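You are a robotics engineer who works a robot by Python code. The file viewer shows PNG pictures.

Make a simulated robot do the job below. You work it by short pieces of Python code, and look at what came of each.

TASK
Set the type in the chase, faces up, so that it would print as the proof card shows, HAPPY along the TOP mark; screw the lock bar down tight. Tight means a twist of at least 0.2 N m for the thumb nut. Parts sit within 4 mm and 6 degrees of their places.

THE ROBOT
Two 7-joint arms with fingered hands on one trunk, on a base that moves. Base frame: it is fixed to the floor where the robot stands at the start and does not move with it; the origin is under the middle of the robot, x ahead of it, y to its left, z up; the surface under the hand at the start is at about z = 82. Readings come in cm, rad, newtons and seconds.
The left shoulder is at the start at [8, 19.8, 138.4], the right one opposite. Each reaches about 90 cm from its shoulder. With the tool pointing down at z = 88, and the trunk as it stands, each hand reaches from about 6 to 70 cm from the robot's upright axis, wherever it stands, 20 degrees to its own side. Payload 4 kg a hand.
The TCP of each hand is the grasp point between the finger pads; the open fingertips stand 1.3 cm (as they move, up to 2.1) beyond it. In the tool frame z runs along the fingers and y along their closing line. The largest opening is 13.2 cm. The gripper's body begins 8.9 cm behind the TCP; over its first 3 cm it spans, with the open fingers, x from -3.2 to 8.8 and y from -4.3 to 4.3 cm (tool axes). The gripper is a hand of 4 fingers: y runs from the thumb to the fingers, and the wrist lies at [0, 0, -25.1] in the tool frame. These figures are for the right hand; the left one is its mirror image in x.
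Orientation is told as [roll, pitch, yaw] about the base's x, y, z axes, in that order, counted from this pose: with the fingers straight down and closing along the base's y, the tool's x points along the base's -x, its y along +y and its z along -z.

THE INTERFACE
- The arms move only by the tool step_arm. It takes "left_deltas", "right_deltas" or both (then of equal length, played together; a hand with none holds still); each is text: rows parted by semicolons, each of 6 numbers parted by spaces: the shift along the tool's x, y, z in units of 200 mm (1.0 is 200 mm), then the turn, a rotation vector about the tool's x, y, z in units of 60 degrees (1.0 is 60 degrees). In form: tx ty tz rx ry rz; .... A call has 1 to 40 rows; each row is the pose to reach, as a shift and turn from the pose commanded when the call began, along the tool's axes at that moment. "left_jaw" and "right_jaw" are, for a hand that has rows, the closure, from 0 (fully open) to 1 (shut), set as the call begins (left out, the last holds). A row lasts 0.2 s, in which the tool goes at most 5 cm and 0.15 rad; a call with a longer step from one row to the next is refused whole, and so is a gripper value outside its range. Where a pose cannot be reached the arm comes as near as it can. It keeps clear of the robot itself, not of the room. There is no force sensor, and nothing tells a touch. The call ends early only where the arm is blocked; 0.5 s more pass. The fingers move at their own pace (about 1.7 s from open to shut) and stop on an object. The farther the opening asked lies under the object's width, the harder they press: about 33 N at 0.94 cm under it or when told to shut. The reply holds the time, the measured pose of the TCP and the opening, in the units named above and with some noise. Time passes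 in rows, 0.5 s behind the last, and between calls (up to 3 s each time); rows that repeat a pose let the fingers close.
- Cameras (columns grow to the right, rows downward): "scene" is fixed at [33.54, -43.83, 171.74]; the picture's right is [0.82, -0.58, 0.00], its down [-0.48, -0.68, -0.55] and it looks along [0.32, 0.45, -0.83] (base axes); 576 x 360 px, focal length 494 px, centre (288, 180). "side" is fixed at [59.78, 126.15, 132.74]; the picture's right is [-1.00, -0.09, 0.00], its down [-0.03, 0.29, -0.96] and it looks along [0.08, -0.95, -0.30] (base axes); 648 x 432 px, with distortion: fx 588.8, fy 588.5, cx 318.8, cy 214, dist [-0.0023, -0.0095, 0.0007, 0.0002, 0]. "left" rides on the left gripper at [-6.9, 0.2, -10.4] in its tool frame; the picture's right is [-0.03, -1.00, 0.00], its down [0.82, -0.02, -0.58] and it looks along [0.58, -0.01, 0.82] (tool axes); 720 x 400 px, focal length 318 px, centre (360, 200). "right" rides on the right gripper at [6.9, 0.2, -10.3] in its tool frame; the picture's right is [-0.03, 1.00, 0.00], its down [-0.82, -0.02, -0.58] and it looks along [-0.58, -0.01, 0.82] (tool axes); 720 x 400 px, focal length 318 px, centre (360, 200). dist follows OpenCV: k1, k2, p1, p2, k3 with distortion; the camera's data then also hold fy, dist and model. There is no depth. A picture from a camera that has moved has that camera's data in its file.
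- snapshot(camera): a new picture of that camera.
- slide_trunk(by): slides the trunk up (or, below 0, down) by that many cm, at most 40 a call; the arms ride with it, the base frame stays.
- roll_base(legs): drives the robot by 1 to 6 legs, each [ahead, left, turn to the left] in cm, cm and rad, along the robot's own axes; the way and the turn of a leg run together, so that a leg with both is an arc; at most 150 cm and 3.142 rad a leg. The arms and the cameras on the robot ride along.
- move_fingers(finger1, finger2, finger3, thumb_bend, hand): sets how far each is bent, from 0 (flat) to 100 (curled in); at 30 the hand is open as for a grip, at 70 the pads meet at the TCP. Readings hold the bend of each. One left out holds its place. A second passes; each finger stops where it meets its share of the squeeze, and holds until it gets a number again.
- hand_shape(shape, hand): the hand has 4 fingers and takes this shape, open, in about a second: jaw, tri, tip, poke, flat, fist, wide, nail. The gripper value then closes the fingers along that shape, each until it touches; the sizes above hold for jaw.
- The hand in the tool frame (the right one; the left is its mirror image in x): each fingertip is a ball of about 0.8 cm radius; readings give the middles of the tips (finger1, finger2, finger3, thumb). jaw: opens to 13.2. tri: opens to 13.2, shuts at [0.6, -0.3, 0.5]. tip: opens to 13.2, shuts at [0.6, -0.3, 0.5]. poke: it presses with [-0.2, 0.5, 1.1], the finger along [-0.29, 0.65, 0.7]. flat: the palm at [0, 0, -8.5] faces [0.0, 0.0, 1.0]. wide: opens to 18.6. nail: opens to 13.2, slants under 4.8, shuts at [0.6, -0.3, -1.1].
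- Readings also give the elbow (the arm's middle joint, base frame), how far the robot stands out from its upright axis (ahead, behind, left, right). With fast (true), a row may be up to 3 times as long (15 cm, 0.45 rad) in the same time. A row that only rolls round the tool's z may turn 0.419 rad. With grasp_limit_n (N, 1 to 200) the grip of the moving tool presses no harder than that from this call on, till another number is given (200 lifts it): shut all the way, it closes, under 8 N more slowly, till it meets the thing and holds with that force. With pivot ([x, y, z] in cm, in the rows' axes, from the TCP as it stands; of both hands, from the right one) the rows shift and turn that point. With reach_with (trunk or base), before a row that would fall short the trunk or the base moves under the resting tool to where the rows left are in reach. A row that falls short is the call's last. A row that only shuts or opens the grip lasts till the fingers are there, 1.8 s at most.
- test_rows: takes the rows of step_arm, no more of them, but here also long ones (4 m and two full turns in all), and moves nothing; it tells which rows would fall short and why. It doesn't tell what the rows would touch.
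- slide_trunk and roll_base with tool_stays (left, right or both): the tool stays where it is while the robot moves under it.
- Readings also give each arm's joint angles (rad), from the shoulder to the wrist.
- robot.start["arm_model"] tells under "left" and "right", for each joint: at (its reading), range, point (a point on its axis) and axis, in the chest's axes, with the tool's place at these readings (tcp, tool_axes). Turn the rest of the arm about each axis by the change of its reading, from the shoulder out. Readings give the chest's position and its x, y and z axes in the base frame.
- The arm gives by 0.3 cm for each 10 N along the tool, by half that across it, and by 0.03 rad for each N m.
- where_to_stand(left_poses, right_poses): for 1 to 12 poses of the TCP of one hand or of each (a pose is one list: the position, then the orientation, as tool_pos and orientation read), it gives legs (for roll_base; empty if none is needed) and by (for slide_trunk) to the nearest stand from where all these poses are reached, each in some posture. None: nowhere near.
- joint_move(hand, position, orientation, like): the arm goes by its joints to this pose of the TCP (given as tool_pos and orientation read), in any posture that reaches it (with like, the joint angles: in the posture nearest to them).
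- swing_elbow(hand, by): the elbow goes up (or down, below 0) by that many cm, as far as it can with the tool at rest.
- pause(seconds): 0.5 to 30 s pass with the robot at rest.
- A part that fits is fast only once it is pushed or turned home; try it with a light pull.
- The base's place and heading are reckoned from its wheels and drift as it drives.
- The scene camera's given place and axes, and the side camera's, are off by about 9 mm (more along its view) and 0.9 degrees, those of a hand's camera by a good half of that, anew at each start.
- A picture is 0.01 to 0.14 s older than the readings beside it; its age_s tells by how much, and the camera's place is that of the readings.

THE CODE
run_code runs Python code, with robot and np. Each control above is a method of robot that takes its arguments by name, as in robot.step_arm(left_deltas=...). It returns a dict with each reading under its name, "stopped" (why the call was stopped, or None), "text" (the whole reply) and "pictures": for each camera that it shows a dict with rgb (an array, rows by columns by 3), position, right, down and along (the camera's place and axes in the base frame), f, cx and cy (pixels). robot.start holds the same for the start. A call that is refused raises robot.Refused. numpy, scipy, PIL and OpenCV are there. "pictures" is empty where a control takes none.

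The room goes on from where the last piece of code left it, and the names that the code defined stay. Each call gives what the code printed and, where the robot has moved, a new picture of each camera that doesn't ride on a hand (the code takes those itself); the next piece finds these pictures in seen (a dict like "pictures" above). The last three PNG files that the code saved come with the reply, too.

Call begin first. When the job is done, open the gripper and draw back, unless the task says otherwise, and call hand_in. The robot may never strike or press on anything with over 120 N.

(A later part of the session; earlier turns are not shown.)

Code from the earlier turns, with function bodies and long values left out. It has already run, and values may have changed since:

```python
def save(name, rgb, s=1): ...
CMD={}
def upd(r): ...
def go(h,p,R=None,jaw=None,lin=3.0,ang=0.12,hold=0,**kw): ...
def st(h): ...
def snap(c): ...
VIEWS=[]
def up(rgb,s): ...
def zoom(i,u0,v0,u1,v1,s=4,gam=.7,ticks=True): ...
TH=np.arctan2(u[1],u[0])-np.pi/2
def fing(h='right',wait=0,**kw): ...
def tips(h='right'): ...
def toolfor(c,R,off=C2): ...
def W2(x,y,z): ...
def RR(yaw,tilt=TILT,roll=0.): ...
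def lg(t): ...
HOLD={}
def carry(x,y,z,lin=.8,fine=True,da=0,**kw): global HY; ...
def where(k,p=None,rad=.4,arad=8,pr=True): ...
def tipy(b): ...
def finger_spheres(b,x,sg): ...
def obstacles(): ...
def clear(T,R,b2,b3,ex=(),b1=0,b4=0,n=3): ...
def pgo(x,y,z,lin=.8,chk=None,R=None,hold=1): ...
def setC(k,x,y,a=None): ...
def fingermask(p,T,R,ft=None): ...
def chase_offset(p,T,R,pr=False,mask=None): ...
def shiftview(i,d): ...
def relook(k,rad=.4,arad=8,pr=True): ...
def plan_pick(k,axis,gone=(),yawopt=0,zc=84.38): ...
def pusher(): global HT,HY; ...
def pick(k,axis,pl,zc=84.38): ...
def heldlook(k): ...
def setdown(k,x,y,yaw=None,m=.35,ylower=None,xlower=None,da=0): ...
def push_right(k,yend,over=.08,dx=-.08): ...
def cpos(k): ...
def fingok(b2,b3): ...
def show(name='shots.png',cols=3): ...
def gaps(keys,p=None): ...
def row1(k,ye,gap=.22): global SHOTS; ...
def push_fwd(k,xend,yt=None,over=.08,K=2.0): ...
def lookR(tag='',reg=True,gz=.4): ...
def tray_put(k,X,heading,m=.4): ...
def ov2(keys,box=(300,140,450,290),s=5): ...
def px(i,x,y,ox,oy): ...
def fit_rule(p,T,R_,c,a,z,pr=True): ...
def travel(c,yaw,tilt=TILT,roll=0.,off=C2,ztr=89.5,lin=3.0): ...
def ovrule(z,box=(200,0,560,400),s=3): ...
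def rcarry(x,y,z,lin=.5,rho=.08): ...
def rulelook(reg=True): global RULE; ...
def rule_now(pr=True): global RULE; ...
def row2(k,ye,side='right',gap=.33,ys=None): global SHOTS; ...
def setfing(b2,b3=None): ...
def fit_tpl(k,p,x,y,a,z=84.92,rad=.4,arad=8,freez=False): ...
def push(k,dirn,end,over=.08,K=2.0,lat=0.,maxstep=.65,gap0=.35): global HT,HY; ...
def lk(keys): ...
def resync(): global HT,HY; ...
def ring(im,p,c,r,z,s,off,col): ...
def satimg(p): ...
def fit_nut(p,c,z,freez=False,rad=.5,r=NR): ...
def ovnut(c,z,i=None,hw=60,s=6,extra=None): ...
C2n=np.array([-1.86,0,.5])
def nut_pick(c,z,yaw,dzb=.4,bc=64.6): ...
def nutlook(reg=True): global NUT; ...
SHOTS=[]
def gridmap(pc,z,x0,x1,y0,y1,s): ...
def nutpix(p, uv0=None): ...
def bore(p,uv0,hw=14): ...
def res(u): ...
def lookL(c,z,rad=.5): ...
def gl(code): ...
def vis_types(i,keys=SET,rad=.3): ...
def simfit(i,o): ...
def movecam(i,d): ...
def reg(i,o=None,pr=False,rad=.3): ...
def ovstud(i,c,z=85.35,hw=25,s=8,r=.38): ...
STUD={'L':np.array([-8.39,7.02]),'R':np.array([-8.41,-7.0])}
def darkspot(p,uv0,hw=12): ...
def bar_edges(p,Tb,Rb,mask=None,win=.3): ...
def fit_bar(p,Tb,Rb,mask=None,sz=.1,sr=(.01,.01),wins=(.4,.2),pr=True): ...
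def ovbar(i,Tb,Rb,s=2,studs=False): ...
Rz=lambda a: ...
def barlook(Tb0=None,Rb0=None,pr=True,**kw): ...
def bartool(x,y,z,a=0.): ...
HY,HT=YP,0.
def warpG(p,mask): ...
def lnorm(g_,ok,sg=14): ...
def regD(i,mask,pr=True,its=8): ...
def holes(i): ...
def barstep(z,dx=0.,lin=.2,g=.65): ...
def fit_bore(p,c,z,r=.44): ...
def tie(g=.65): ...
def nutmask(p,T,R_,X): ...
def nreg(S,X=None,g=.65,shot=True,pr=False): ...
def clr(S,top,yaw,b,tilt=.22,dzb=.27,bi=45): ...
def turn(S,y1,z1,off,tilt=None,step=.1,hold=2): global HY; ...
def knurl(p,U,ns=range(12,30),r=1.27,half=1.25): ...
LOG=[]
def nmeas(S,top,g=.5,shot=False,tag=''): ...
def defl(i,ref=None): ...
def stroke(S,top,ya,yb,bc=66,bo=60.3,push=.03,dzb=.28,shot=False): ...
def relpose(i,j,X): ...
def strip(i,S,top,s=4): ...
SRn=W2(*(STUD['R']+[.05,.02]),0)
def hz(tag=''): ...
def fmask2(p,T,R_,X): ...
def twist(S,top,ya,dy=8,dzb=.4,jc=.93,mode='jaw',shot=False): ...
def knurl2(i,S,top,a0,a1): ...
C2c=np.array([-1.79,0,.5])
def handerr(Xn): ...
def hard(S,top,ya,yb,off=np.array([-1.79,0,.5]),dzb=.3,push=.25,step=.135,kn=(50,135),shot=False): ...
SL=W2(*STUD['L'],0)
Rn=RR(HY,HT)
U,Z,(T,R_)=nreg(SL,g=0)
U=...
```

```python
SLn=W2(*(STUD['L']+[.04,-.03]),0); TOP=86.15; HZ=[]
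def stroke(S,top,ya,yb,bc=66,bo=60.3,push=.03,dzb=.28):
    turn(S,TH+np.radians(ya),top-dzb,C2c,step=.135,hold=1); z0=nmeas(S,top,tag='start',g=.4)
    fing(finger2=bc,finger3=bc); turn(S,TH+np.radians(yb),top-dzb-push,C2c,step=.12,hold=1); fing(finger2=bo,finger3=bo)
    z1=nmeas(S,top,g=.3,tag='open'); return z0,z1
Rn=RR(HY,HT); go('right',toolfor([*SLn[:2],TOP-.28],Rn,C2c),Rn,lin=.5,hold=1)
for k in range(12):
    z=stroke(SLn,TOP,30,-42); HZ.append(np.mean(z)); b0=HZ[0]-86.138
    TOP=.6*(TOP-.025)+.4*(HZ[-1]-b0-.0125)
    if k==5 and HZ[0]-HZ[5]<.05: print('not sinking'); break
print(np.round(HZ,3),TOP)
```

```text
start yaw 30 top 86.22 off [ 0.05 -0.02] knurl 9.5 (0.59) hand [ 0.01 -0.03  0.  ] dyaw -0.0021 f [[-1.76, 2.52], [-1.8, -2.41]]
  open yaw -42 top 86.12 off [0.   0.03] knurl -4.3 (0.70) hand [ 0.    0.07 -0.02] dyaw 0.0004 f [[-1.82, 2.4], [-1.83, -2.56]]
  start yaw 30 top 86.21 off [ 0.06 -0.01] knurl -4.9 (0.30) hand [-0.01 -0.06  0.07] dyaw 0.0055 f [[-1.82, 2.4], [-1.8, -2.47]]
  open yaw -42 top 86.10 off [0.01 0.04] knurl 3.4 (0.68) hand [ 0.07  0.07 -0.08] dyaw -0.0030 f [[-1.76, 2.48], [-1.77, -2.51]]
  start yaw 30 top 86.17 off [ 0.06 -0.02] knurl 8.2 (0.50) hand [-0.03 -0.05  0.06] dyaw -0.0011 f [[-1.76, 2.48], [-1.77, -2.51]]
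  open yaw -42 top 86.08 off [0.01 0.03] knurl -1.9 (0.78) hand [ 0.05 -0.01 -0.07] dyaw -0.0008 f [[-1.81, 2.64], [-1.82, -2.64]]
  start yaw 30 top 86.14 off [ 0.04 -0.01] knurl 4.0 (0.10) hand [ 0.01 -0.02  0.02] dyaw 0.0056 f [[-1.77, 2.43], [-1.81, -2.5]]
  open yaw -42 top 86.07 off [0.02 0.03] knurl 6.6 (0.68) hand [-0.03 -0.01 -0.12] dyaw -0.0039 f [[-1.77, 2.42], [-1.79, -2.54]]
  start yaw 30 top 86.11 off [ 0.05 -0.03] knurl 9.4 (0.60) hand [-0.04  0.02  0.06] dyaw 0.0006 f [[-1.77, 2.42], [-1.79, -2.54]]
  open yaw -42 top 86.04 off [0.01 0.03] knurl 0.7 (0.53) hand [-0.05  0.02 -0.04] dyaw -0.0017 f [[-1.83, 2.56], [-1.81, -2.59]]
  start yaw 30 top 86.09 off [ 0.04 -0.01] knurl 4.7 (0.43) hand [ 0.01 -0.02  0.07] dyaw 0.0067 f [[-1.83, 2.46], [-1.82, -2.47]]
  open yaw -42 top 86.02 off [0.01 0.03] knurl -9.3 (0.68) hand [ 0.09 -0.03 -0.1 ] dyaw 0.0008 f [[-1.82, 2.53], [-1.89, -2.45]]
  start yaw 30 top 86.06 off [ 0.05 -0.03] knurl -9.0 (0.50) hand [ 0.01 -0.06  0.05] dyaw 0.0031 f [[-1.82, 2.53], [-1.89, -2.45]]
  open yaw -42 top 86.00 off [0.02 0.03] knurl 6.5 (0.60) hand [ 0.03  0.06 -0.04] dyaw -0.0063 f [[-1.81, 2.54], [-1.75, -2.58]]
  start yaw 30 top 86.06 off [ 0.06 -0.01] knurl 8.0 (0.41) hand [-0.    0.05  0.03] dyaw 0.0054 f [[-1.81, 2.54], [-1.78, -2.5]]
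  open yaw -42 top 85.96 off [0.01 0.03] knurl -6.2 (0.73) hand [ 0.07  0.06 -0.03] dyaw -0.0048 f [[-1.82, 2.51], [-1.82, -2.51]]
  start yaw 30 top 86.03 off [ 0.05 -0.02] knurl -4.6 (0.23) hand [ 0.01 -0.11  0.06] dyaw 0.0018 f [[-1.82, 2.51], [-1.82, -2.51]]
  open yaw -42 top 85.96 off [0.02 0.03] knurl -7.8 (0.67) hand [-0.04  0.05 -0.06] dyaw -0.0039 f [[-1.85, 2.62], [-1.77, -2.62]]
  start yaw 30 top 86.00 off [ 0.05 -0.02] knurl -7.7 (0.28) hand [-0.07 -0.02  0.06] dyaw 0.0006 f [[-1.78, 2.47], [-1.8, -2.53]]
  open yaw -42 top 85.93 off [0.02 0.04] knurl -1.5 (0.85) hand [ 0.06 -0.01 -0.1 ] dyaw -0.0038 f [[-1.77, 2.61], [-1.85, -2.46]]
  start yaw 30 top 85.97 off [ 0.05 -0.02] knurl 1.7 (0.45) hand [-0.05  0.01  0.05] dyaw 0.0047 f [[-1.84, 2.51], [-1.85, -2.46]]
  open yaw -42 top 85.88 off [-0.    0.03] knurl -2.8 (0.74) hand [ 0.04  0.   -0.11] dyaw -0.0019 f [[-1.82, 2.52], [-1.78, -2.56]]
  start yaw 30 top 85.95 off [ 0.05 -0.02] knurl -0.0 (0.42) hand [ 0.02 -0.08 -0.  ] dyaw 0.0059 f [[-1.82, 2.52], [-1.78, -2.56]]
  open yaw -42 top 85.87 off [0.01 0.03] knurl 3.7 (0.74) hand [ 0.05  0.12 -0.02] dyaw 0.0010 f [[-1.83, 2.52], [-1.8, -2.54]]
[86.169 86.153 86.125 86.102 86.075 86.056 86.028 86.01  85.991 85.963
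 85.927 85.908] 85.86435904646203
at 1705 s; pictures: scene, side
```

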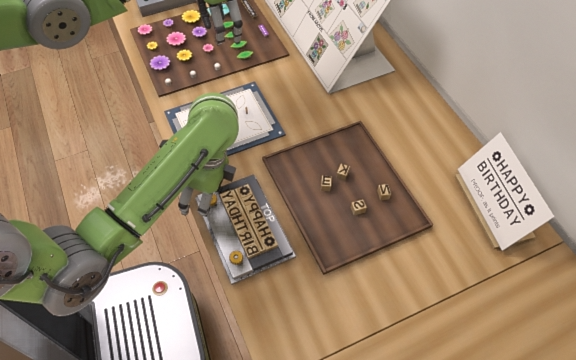

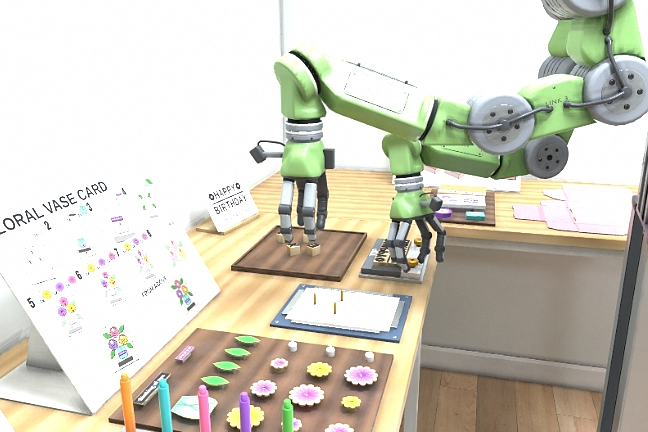

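```python
PH=[]
for k in range(14):
    z=stroke(SLn,TOP,28,-42); HZ.append(np.mean(z)); PH.append(LOG[-1]['ph'])
    TOP=max(85.68,.6*(TOP-.025)+.4*(HZ[-1]-b0-.0125))
    if len(PH)>=3 and np.abs((np.diff(PH[-3:])+10)%20-10).max()<2.5 and HZ[-3]-HZ[-1]<.03: break
print(np.round(HZ[12:],3),np.round(PH,1),TOP); save('a.png',VIEWS[-1]['rgb'],2)
```

```text
start yaw 28 top 85.93 off [ 0.06 -0.02] knurl 6.1 (0.31) hand [-0.01 -0.    0.06] dyaw -0.0023 f [[-1.83, 2.52], [-1.8, -2.54]]
  open yaw -42 top 85.86 off [0.02 0.03] knurl 1.7 (0.75) hand [-0.04  0.03 -0.04] dyaw -0.0054 f [[-1.83, 2.46], [-1.84, -2.58]]
  start yaw 28 top 85.92 off [ 0.05 -0.01] knurl 2.4 (0.40) hand [0.01 0.03 0.12] dyaw 0.0038 f [[-1.83, 2.46], [-1.81, -2.36]]
  open yaw -42 top 85.81 off [-0.    0.03] knurl -7.9 (0.60) hand [-0.01 -0.   -0.07] dyaw 0.0003 f [[-1.83, 2.56], [-1.7, -2.65]]
  start yaw 28 top 85.89 off [ 0.06 -0.02] knurl -2.5 (0.26) hand [-0.07 -0.05  0.02] dyaw -0.0021 f [[-1.86, 2.54], [-1.78, -2.45]]
  open yaw -42 top 85.80 off [0.01 0.03] knurl 8.6 (0.70) hand [ 0.05 -0.01 -0.06] dyaw -0.0036 f [[-1.79, 2.5], [-1.78, -2.61]]
  start yaw 28 top 85.86 off [ 0.06 -0.02] knurl -8.3 (0.04) hand [-0.02  0.01 -0.01] dyaw 0.0070 f [[-1.79, 2.5], [-1.75, -2.52]]
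  open yaw -42 top 85.77 off [0.01 0.03] knurl -1.9 (0.74) hand [-0.    0.04 -0.02] dyaw -0.0041 f [[-1.74, 2.6], [-1.79, -2.56]]
  start yaw 28 top 85.88 off [ 0.07 -0.  ] knurl -1.2 (0.54) hand [ 0.01 -0.07 -0.03] dyaw 0.0010 f [[-1.77, 2.56], [-1.82, -2.35]]
  open yaw -42 top 85.74 off [0.   0.03] knurl -6.1 (0.60) hand [ 0.05  0.06 -0.03] dyaw -0.0022 f [[-1.75, 2.46], [-1.92, -2.55]]
  start yaw 28 top 85.80 off [ 0.04 -0.03] knurl -2.3 (0.64) hand [-0.02 -0.01  0.04] dyaw 0.0031 f [[-1.75, 2.46], [-1.92, -2.55]]
  open yaw -42 top 85.70 off [-0.01  0.03] knurl 2.4 (0.83) hand [0.03 0.09 0.01] dyaw -0.0010 f [[-1.82, 2.51], [-1.86, -2.47]]
  start yaw 28 top 85.83 off [ 0.07 -0.  ] knurl 0.8 (0.38) hand [-0.02 -0.05 -0.01] dyaw 0.0007 f [[-1.82, 2.51], [-1.86, -2.47]]
  open yaw -42 top 85.70 off [0.   0.03] knurl -0.7 (0.71) hand [ 0.04  0.01 -0.06] dyaw -0.0004 f [[-1.82, 2.68], [-1.82, -2.53]]
  start yaw 28 top 85.77 off [ 0.05 -0.02] knurl -0.2 (0.53) hand [ 0.01 -0.01  0.07] dyaw 0.0027 f [[-1.79, 2.47], [-1.89, -2.47]]
  open yaw -42 top 85.65 off [-0.01  0.03] knurl 7.3 (0.79) hand [-0.03  0.04 -0.04] dyaw -0.0026 f [[-1.83, 2.61], [-1.88, -2.49]]
  start yaw 28 top 85.73 off [ 0.05 -0.02] knurl -8.2 (0.35) hand [ 0.04 -0.01  0.04] dyaw -0.0004 f [[-1.86, 2.46], [-1.88, -2.49]]
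  open yaw -42 top 85.64 off [0.   0.03] knurl 4.3 (0.79) hand [-0.03  0.05 -0.08] dyaw -0.0029 f [[-1.75, 2.69], [-1.83, -2.53]]
  start yaw 28 top 85.76 off [ 0.05 -0.01] knurl 2.3 (0.16) hand [ 0.   -0.04 -0.02] dyaw 0.0013 f [[-1.78, 2.52], [-1.83, -2.53]]
  open yaw -42 top 85.61 off [-0.02  0.03] knurl 4.1 (0.82) hand [ 0.05  0.06 -0.07] dyaw -0.0003 f [[-1.76, 2.48], [-1.77, -2.45]]
  start yaw 28 top 85.75 off [ 0.05 -0.02] knurl 2.2 (0.17) hand [-0.03 -0.03 -0.06] dyaw 0.0031 f [[-1.76, 2.48], [-1.8, -2.29]]
  open yaw -42 top 85.60 off [-0.02  0.04] knurl -9.7 (0.78) hand [-0.02  0.02  0.04] dyaw -0.0017 f [[-1.77, 2.49], [-1.77, -2.53]]
  start yaw 28 top 85.71 off [ 0.04 -0.03] knurl -6.5 (0.56) hand [ 0.03 -0.06  0.  ] dyaw -0.0012 f [[-1.77, 2.49], [-1.77, -2.53]]
  open yaw -42 top 85.60 off [-0.02  0.04] knurl 8.1 (0.79) hand [-0.05  0.06  0.02] dyaw -0.0006 f [[-1.82, 2.5], [-1.83, -2.51]]
  start yaw 28 top 85.71 off [ 0.04 -0.03] knurl -8.3 (0.47) hand [-0.05 -0.02  0.05] dyaw 0.0006 f [[-1.82, 2.5], [-1.86, -2.48]]
  open yaw -42 top 85.62 off [-0.01  0.04] knurl 7.8 (0.80) hand [ 0.02  0.05 -0.06] dyaw -0.0014 f [[-1.8, 2.5], [-1.81, -2.39]]
[85.896 85.863 85.846 85.819 85.812 85.749 85.761 85.712 85.687 85.685
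 85.675 85.654 85.665] [ 1.7 -7.9  8.6 -1.9 -6.1  2.4 -0.7  7.3  4.3  4.1 -9.7  8.1  7.8] 85.68
at 1798 s; pictures: scene, side, a.png
```

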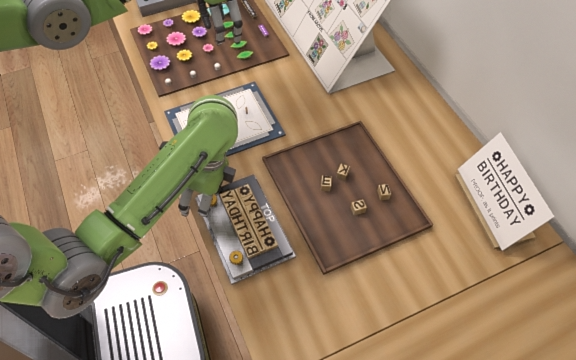

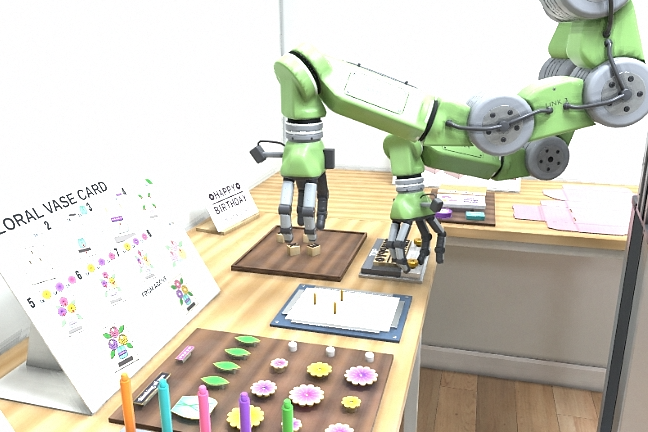

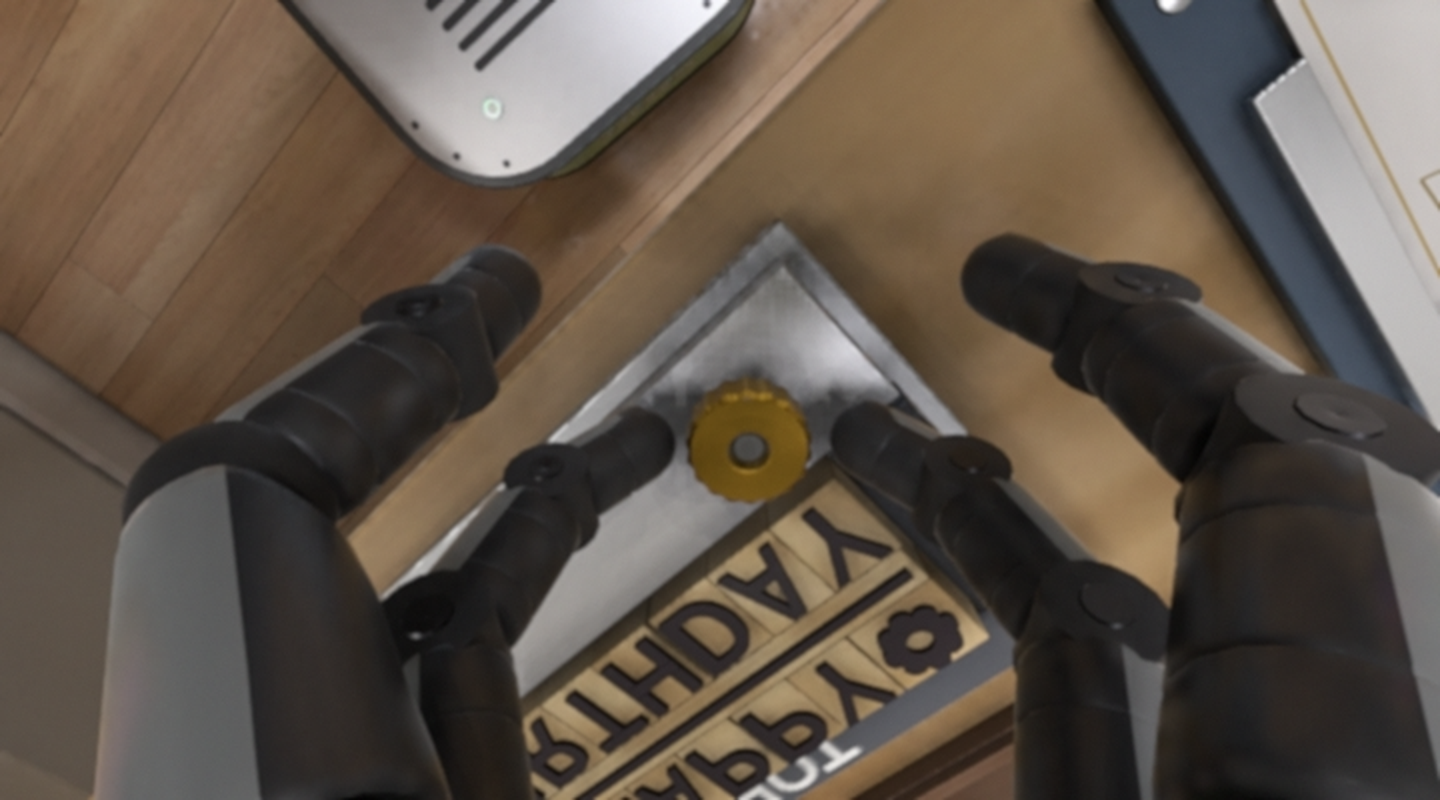

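```python
TOP=85.66
go('right',CMD['right'][0]+[0,0,3],CMD['right'][1],lin=.8,hold=0)
upd(robot.hand_shape(shape='jaw',hand='right')); upd(robot.pause(seconds=.7)); go('right',*CMD['right'],jaw=.735,hold=7); print(tips().tolist())
Rn=RR(HY,HT); go('right',toolfor([*SLn[:2],TOP-.3],Rn,C2c),Rn,lin=.6,hold=1)
def kcheck(S,top,y=-42):
    turn(S,TH+np.radians(y),top-.3,C2c,step=.135,hold=1); nmeas(S,top,tag='check',g=.4); KI.append(len(VIEWS)-1)
KI=[]; kcheck(SLn,TOP); SHOTS.clear(); tw2=[]
for ya,yb,dzb,pu in((10,-20,.3,.25),(10,-20,.3,.25),(0,-30,.25,.3),(20,-10,.3,.25),(-10,-40,.3,.25),(10,-20,.2,.4)):
    tw2.append(hard(SLn,TOP,ya,yb,dzb=dzb,push=pu,kn=(-170,-100),shot=True)); kcheck(SLn,TOP)
print(np.round(tw2,2),np.mean(tw2)); show(cols=2); save('a.png',np.vstack([strip(i,SLn,TOP) for i in KI]),1.3)
```

```text
[[1.79, 2.47, 0.54], [-1.78, 2.53, 0.46], [-1.88, -2.57, 0.48], [1.78, -2.69, 0.44]]
  check yaw -42 top 85.64 off [0.   0.02] knurl 8.3 (0.83) hand [ 0.08  0.03 -0.  ] dyaw -0.0008 f [[-1.78, 2.53], [-1.88, -2.57]]
  knurl before 3.9 (1) gripped ([0.1, -0.05, -0.12], 0.001, [1.68, -1.57]) turned ([0.02, -0.04, -0.05], 0.008, [1.68, -1.57]) open -0.0032 => 0.37 N m
  check yaw -42 top 85.62 off [-0.    0.03] knurl 9.2 (0.86) hand [-0.03 -0.03  0.01] dyaw -0.0062 f [[-1.84, 2.63], [-1.81, -2.67]]
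  knurl before -8.2 (0) gripped ([-0.17, 0.01, -0.24], 0.0059, [1.57, -1.66]) turned ([-0.24, 0.01, -0.12], 0.0133, [1.57, -1.63]) open 0.0025 => 0.36 N m
  check yaw -42 top 85.63 off [0.   0.03] knurl 6.7 (0.79) hand [-0.02 -0.05 -0.01] dyaw 0.0021 f [[-1.8, 2.62], [-1.74, -2.59]]
  knurl before 5.6 (2) gripped ([0.08, -0.01, -0.13], -0.0083, [1.7, -1.67]) turned ([-0.02, -0.04, -0.05], 0.0086, [1.7, -1.67]) open -0.0006 => 0.31 N m
  check yaw -42 top 85.64 off [0.01 0.03] knurl 2.4 (0.80) hand [-0.    0.04  0.03] dyaw -0.0008 f [[-1.83, 2.63], [-1.82, -2.6]]
  knurl before 4.3 (2) gripped ([0.16, -0.04, -0.15], 0.0056, [1.79, -1.49]) turned ([0.0, -0.01, -0.05], 0.0135, [1.7, -1.78]) open -0.0008 => 0.48 N m
  check yaw -42 top 85.63 off [0.   0.03] knurl 3.1 (0.71) hand [-0.07  0.01  0.07] dyaw -0.0021 f [[-1.81, 2.64], [-1.81, -2.59]]
  knurl before 3.0 (4) gripped ([0.0, -0.02, -0.05], 0.0046, [1.73, -1.68]) turned ([-0.23, -0.03, -0.03], 0.0037, [1.73, -1.61]) open -0.0019 => 0.19 N m
  check yaw -42 top 85.63 off [-0.    0.02] knurl 3.1 (0.79) hand [0.02 0.05 0.01] dyaw -0.0022 f [[-1.8, 2.6], [-1.83, -2.63]]
  knurl before -3.3 (1) gripped ([0.09, 0.02, -0.28], -0.0015, [1.64, -1.63]) turned ([-0.57, 0.09, -0.33], 0.0041, [1.43, -1.6]) open 0.0004 => 0.12 N m
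  check yaw -42 top 85.62 off [0.   0.03] knurl 2.7 (0.78) hand [-0.09  0.02 -0.02] dyaw -0.0018 f [[-1.75, 2.52], [-1.81, -2.66]]
[0.37 0.36 0.31 0.48 0.19 0.12] 0.30444444444444446
at 1859 s; pictures: scene, side, shots.png, a.png
```

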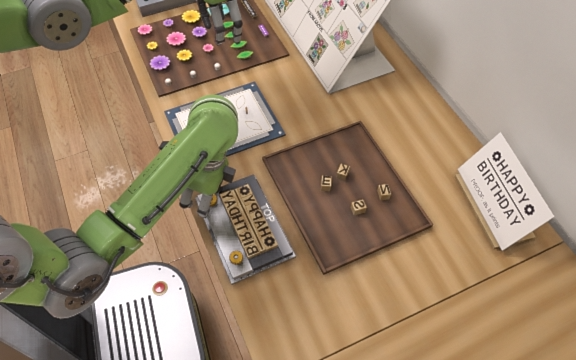

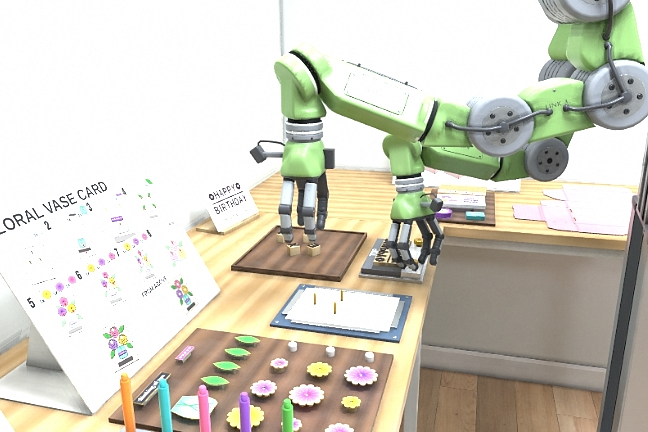

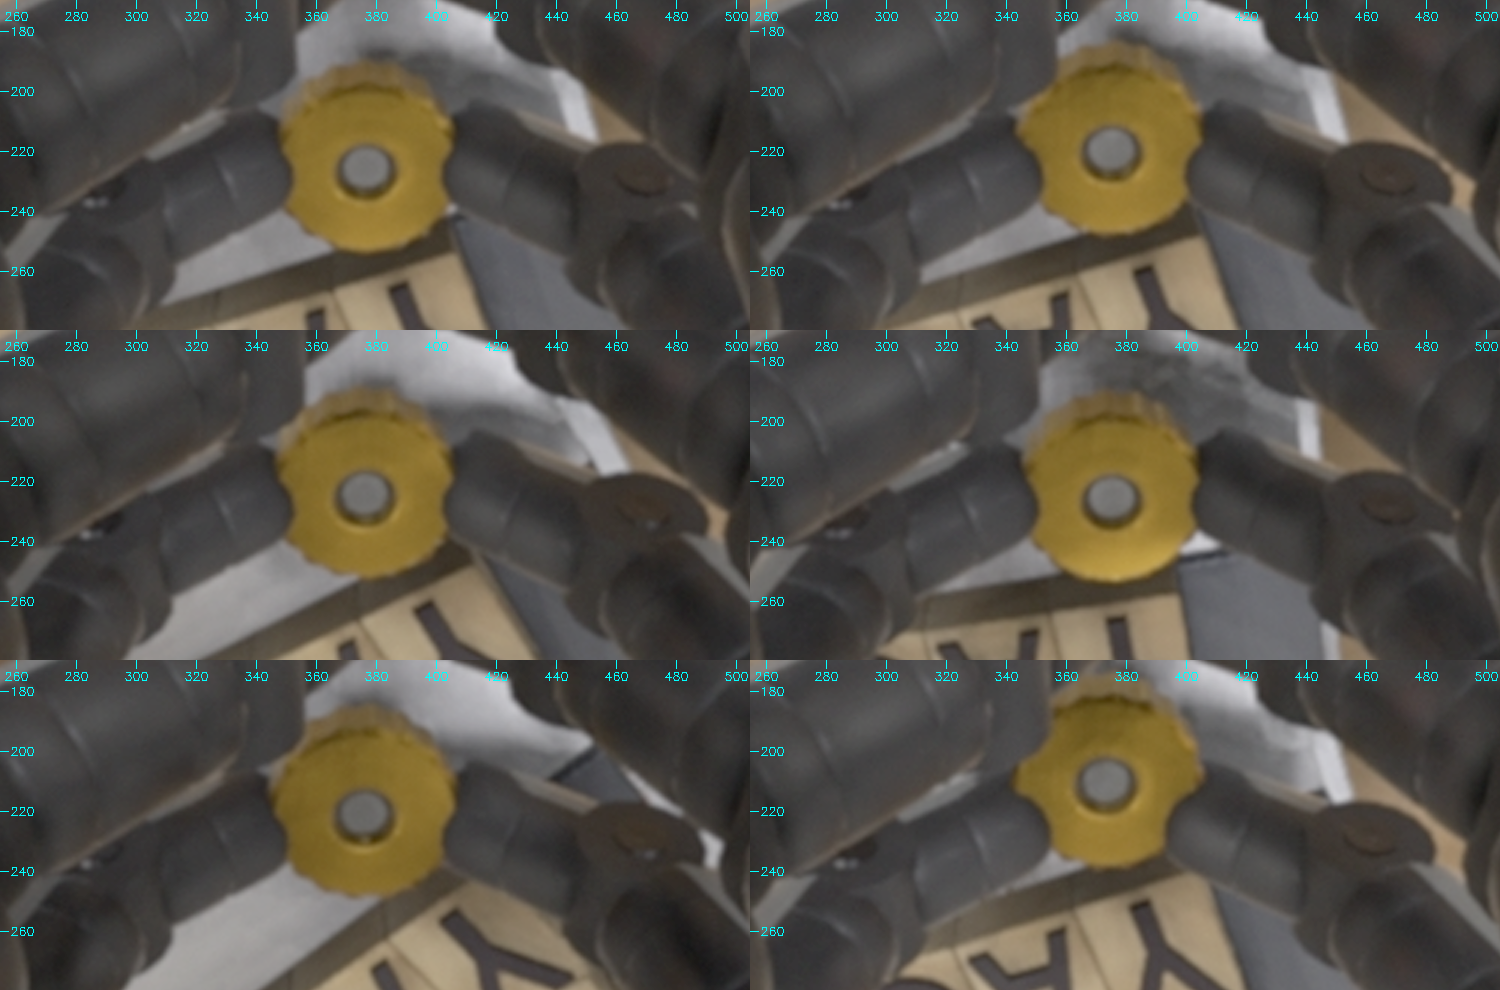

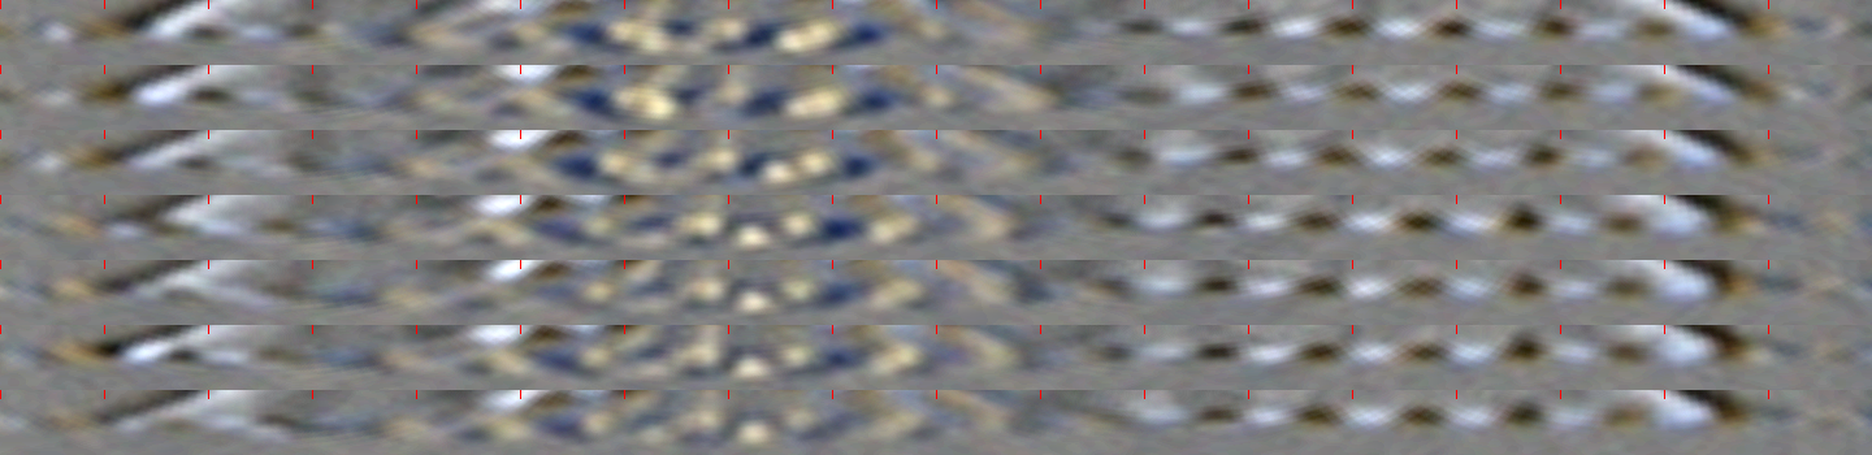

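```python
go('right',CMD['right'][0]+[0,0,3.5],CMD['right'][1],lin=.8,hold=0)
TOP=85.68
travel([*SRn[:2],88.8],TH+np.radians(42),.22,off=C2c,ztr=88.8); Rn=RR(HY,HT)
go('right',toolfor([*SRn[:2],87.2],Rn,C2c),Rn,lin=.8,hold=1); nmeas(SRn,TOP,tag='above',g=.6)
go('right',toolfor([*SRn[:2],TOP-.3],Rn,C2c),Rn,lin=.5,hold=1)
KI=[]; kcheck(SRn,TOP,42); SHOTS.clear(); tw1=[]
for ya,yb in((30,0),(20,-10),(10,-18),(36,6),(25,-5)):
    tw1.append(hard(SRn,TOP,ya,yb,dzb=.3,push=.25,shot=True)); kcheck(SRn,TOP,42)
print(np.round(tw1,2),np.mean(tw1),[float(knurl2(i,SRn,TOP,50,135)[0]) for i in KI]); show(cols=2); save('a.png',np.vstack([strip(i,SRn,TOP) for i in KI]),1.3)
```

```text
above yaw 42 top 85.65 off [ 0.   -0.02] knurl 4.8 (0.86) hand [ 0.06  0.01 -0.09] dyaw 0.0052 f [[-1.75, 2.52], [-1.76, -2.56]]
  check yaw 42 top 85.65 off [ 0.01 -0.03] knurl 4.7 (0.82) hand [0.05 0.04 0.01] dyaw 0.0056 f [[-1.75, 2.52], [-1.76, -2.56]]
  knurl before 7.2 (20) gripped ([0.03, -0.03, -0.06], 0.0, [1.72, -1.66]) turned ([-0.02, -0.03, -0.1], 0.0142, [1.72, -1.66]) open -0.001 => 0.51 N m
  check yaw 42 top 85.65 off [-0.   -0.02] knurl -5.7 (0.77) hand [-0.01 -0.09 -0.01] dyaw 0.0044 f [[-1.79, 2.6], [-1.78, -2.61]]
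  knurl before -2.1 (24) gripped ([0.0, -0.03, -0.12], -0.0039, [1.7, -1.67]) turned ([0.08, -0.03, -0.15], 0.0109, [1.7, -1.67]) open -0.0001 => 0.37 N m
  check yaw 42 top 85.67 off [ 0.02 -0.02] knurl 6.4 (0.65) hand [-0.03 -0.03 -0.05] dyaw 0.0033 f [[-1.76, 2.62], [-1.8, -2.69]]
  knurl before -9.4 (20) gripped ([0.03, 0.01, -0.13], 0.002, [1.6, -1.68]) turned ([0.1, -0.02, -0.18], 0.0176, [1.73, -1.68]) open 0.0002 => 0.58 N m
  check yaw 42 top 85.65 off [ 0.01 -0.03] knurl 0.3 (0.69) hand [-0.01  0.    0.05] dyaw 0.0015 f [[-1.75, 2.64], [-1.8, -2.62]]
  knurl before 2.2 (20) gripped ([0.04, 0.01, -0.1], 0.0053, [1.57, -1.72]) turned ([-0.39, -0.0, -0.24], 0.0051, [1.57, -1.55]) open -0.0006 => 0.19 N m
  check yaw 42 top 85.65 off [-0.   -0.02] knurl -7.9 (0.72) hand [-0.01  0.05  0.05] dyaw 0.0043 f [[-1.84, 2.64], [-1.82, -2.56]]
  knurl before -5.5 (21) gripped ([0.02, -0.02, -0.07], 0.0037, [1.74, -1.76]) turned ([0.67, -0.01, 0.12], 0.0069, [1.64, -1.58]) open 0.0008 => 0.20 N m
  check yaw 42 top 85.65 off [-0.   -0.02] knurl -9.0 (0.46) hand [-0.08 -0.01  0.07] dyaw -0.0031 f [[-1.75, 2.58], [-1.79, -2.65]]
[0.51 0.37 0.58 0.19 0.2 ] 0.36933333333333335 [5.3, -5.3, 7.1, 1.0, -8.4, -8.3]
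at 1906 s; pictures: scene, side, shots.png, a.png
```

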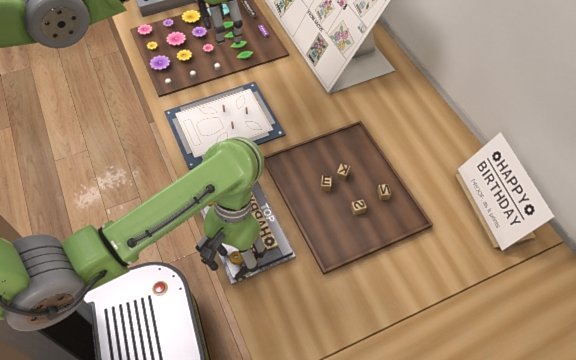

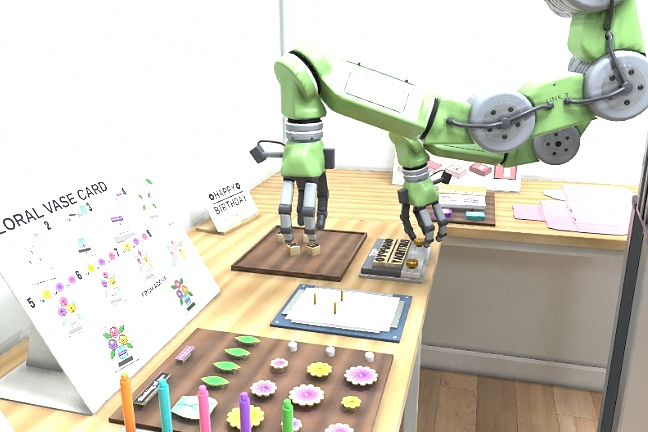

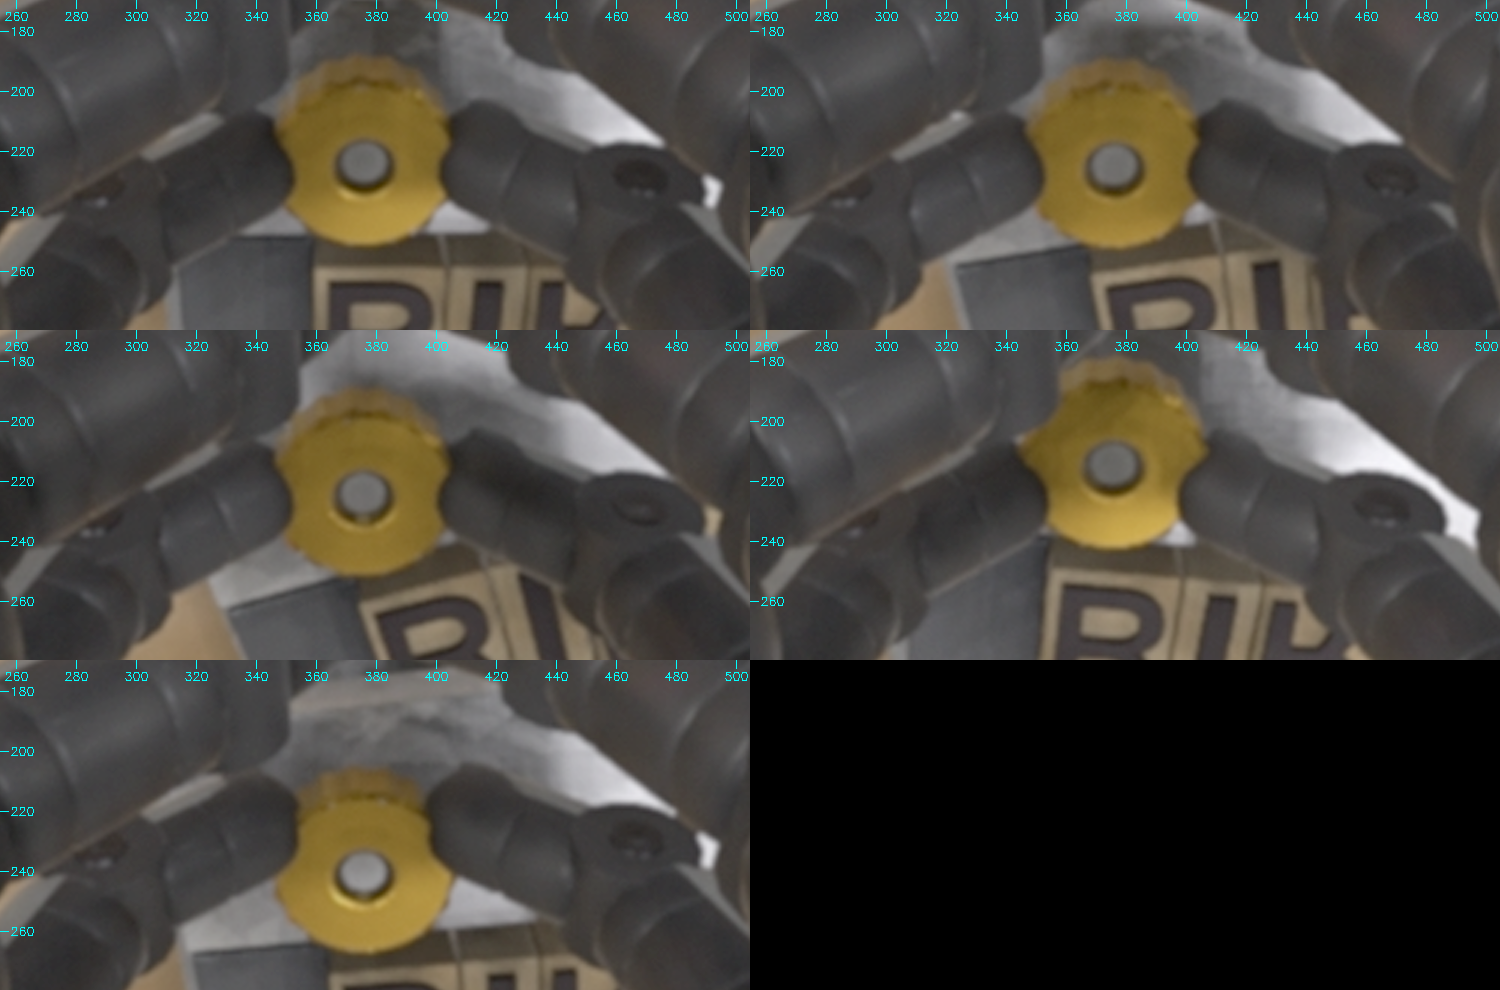

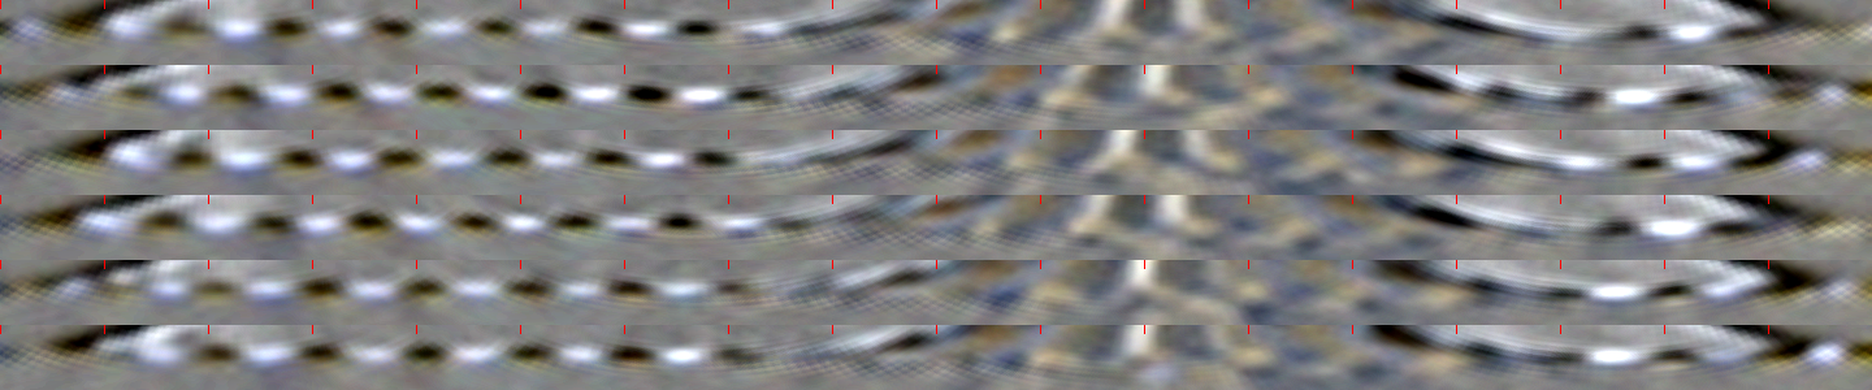

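```python
go('right',*CMD['right'],hold=0,grasp_limit_n=26)
KI=KI[-1:]; SHOTS.clear(); tw=[]
for ya,yb in((42,32),(30,20),(20,10)):
    tw.append(hard(SRn,TOP,ya,yb,dzb=.3,push=.15,shot=True,step=.09)); kcheck(SRn,TOP,42)
print(np.round(tw,2),[float(knurl2(i,SRn,TOP,50,135)[0]) for i in KI]); show(cols=2)
```

```text
knurl before -8.3 (20) gripped ([0.07, -0.04, -0.03], -0.0013, [1.67, -1.7]) turned ([-0.01, -0.02, 0.05], 0.0064, [1.67, -1.7]) open 0.004 => 0.08 N m
  check yaw 42 top 85.63 off [-0.01 -0.03] knurl -8.3 (0.71) hand [0.02 0.02 0.03] dyaw -0.0025 f [[-1.71, 2.65], [-1.76, -2.54]]
  knurl before -7.0 (22) gripped ([0.02, -0.01, -0.03], 0.0043, [1.7, -1.7]) turned ([-0.02, -0.03, -0.0], 0.0133, [1.7, -1.7]) open 0.0051 => 0.27 N m
  check yaw 42 top 85.67 off [ 0.02 -0.03] knurl -7.5 (0.43) hand [ 0.01 -0.03 -0.  ] dyaw 0.0071 f [[-1.82, 2.51], [-1.8, -2.64]]
  knurl before -5.9 (22) gripped ([0.02, 0.02, 0.04], 0.0027, [1.66, -1.77]) turned ([0.32, 0.01, 0.08], 0.0037, [1.66, -1.78]) open -0.0007 => 0.15 N m
  check yaw 42 top 85.66 off [ 0.01 -0.03] knurl -9.5 (0.50) hand [-0.04 -0.04  0.  ] dyaw -0.0009 f [[-1.79, 2.61], [-1.84, -2.6]]
[0.08 0.27 0.15] [-8.3, -9.2, -7.9, -8.4]
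at 1926 s; pictures: scene, side, shots.png
```

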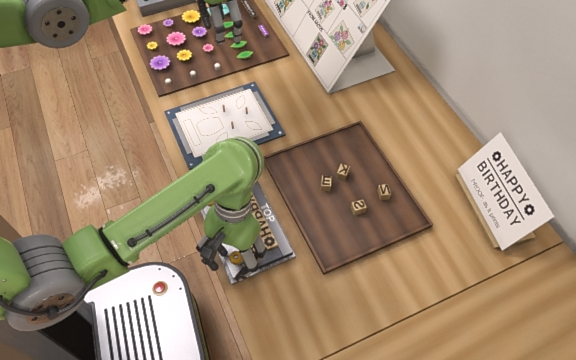

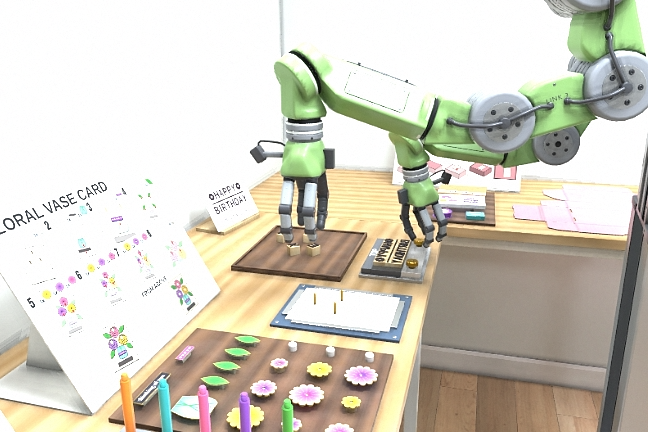

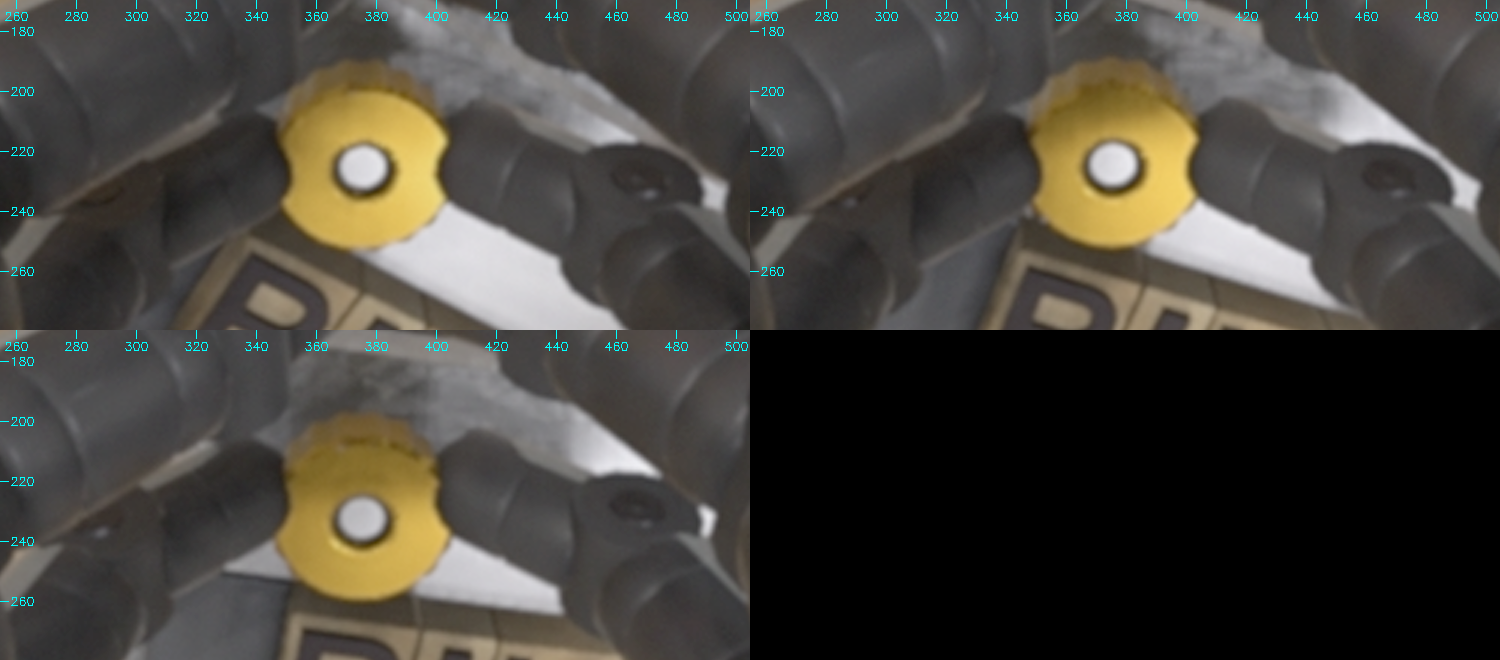

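```python
go('right',CMD['right'][0]+[0,0,3.5],CMD['right'][1],lin=.8,hold=0,grasp_limit_n=200)
TOP=85.66
travel([*SLn[:2],88.8],TH+np.radians(-42),.22,off=C2c,ztr=88.8); Rn=RR(HY,HT)
go('right',toolfor([*SLn[:2],87.2],Rn,C2c),Rn,lin=.8,hold=1); nmeas(SLn,TOP,tag='above',g=.6)
go('right',toolfor([*SLn[:2],TOP-.3],Rn,C2c),Rn,lin=.5,hold=1)
KI=[]; kcheck(SLn,TOP); SHOTS.clear(); tw=[]
for ya,yb in((20,6),(10,-4),(0,-14),(-10,-24),(-20,-34),(15,1)):
    tw.append(hard(SLn,TOP,ya,yb,dzb=.3,push=.25,kn=(-170,-100),shot=True)); kcheck(SLn,TOP)
print(np.round(tw,2),np.mean(tw),[float(knurl2(i,SLn,TOP,215,315)[0]) for i in KI]); show(cols=2)
```

```text
above yaw -42 top 85.59 off [-0.01  0.04] knurl 1.7 (0.75) hand [-0.09  0.01  0.12] dyaw -0.0014 f [[-1.79, 2.61], [-1.84, -2.6]]
  check yaw -42 top 85.63 off [0.   0.03] knurl 2.7 (0.81) hand [-0.02 -0.01 -0.02] dyaw -0.0021 f [[-1.79, 2.61], [-1.84, -2.6]]
  knurl before 4.4 (1) gripped ([0.12, -0.05, -0.12], -0.0041, [1.69, -1.68]) turned ([-0.04, -0.03, -0.08], 0.0059, [1.57, -1.55]) open 0.0002 => 0.19 N m
  check yaw -42 top 85.62 off [0.   0.04] knurl 2.4 (0.73) hand [-0.02 -0.01 -0.05] dyaw -0.0002 f [[-1.73, 2.6], [-1.85, -2.57]]
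  knurl before -1.0 (1) gripped ([0.04, 0.01, -0.15], -0.002, [1.59, -1.54]) turned ([-0.08, 0.02, -0.11], 0.0108, [1.59, -1.54]) open 0.0003 => 0.35 N m
  check yaw -42 top 85.62 off [-0.    0.03] knurl 2.6 (0.76) hand [-0.03  0.02 -0.03] dyaw -0.0026 f [[-1.85, 2.59], [-1.78, -2.58]]
  knurl before -0.1 (2) gripped ([0.03, -0.0, -0.11], 0.0003, [1.74, -1.65]) turned ([-0.36, 0.04, -0.15], -0.0021, [1.56, -1.65]) open -0.002 => -0.00 N m
  check yaw -42 top 85.62 off [0.   0.03] knurl 2.0 (0.74) hand [0.01 0.03 0.05] dyaw -0.0012 f [[-1.76, 2.54], [-1.8, -2.69]]
  knurl before 0.8 (3) gripped ([-0.03, 0.0, -0.06], 0.0061, [1.7, -1.67]) turned ([-0.37, -0.01, -0.1], 0.0037, [1.63, -1.57]) open 0.0021 => 0.05 N m
  check yaw -42 top 85.63 off [0.   0.03] knurl 1.8 (0.80) hand [-0.    0.06  0.01] dyaw -0.0004 f [[-1.83, 2.6], [-1.8, -2.61]]
  knurl before 2.4 (3) gripped ([-0.3, -0.05, -0.14], -0.0014, [1.76, -1.63]) turned ([-0.52, -0.05, -0.19], 0.0086, [1.64, -1.48]) open -0.0005 => 0.30 N m
  check yaw -42 top 85.63 off [0.   0.03] knurl 1.8 (0.76) hand [-0.07  0.01  0.01] dyaw 0.0035 f [[-1.77, 2.48], [-1.8, -2.57]]
  knurl before 2.7 (1) gripped ([0.1, -0.05, -0.14], -0.0008, [1.79, -1.68]) turned ([-0.07, -0.02, -0.07], 0.0031, [1.79, -1.62]) open -0.0039 => 0.23 N m
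  check yaw -42 top 85.64 off [0.01 0.03] knurl 1.5 (0.74) hand [ 0.01 -0.   -0.04] dyaw 0.0011 f [[-1.78, 2.53], [-1.77, -2.65]]
[ 0.19  0.35 -0.    0.05  0.3   0.23] 0.1877777777777778 [3.2, 3.2, 3.2, 2.5, 2.3, 2.0, 1.9]
at 1986 s; pictures: scene, side, shots.png
```

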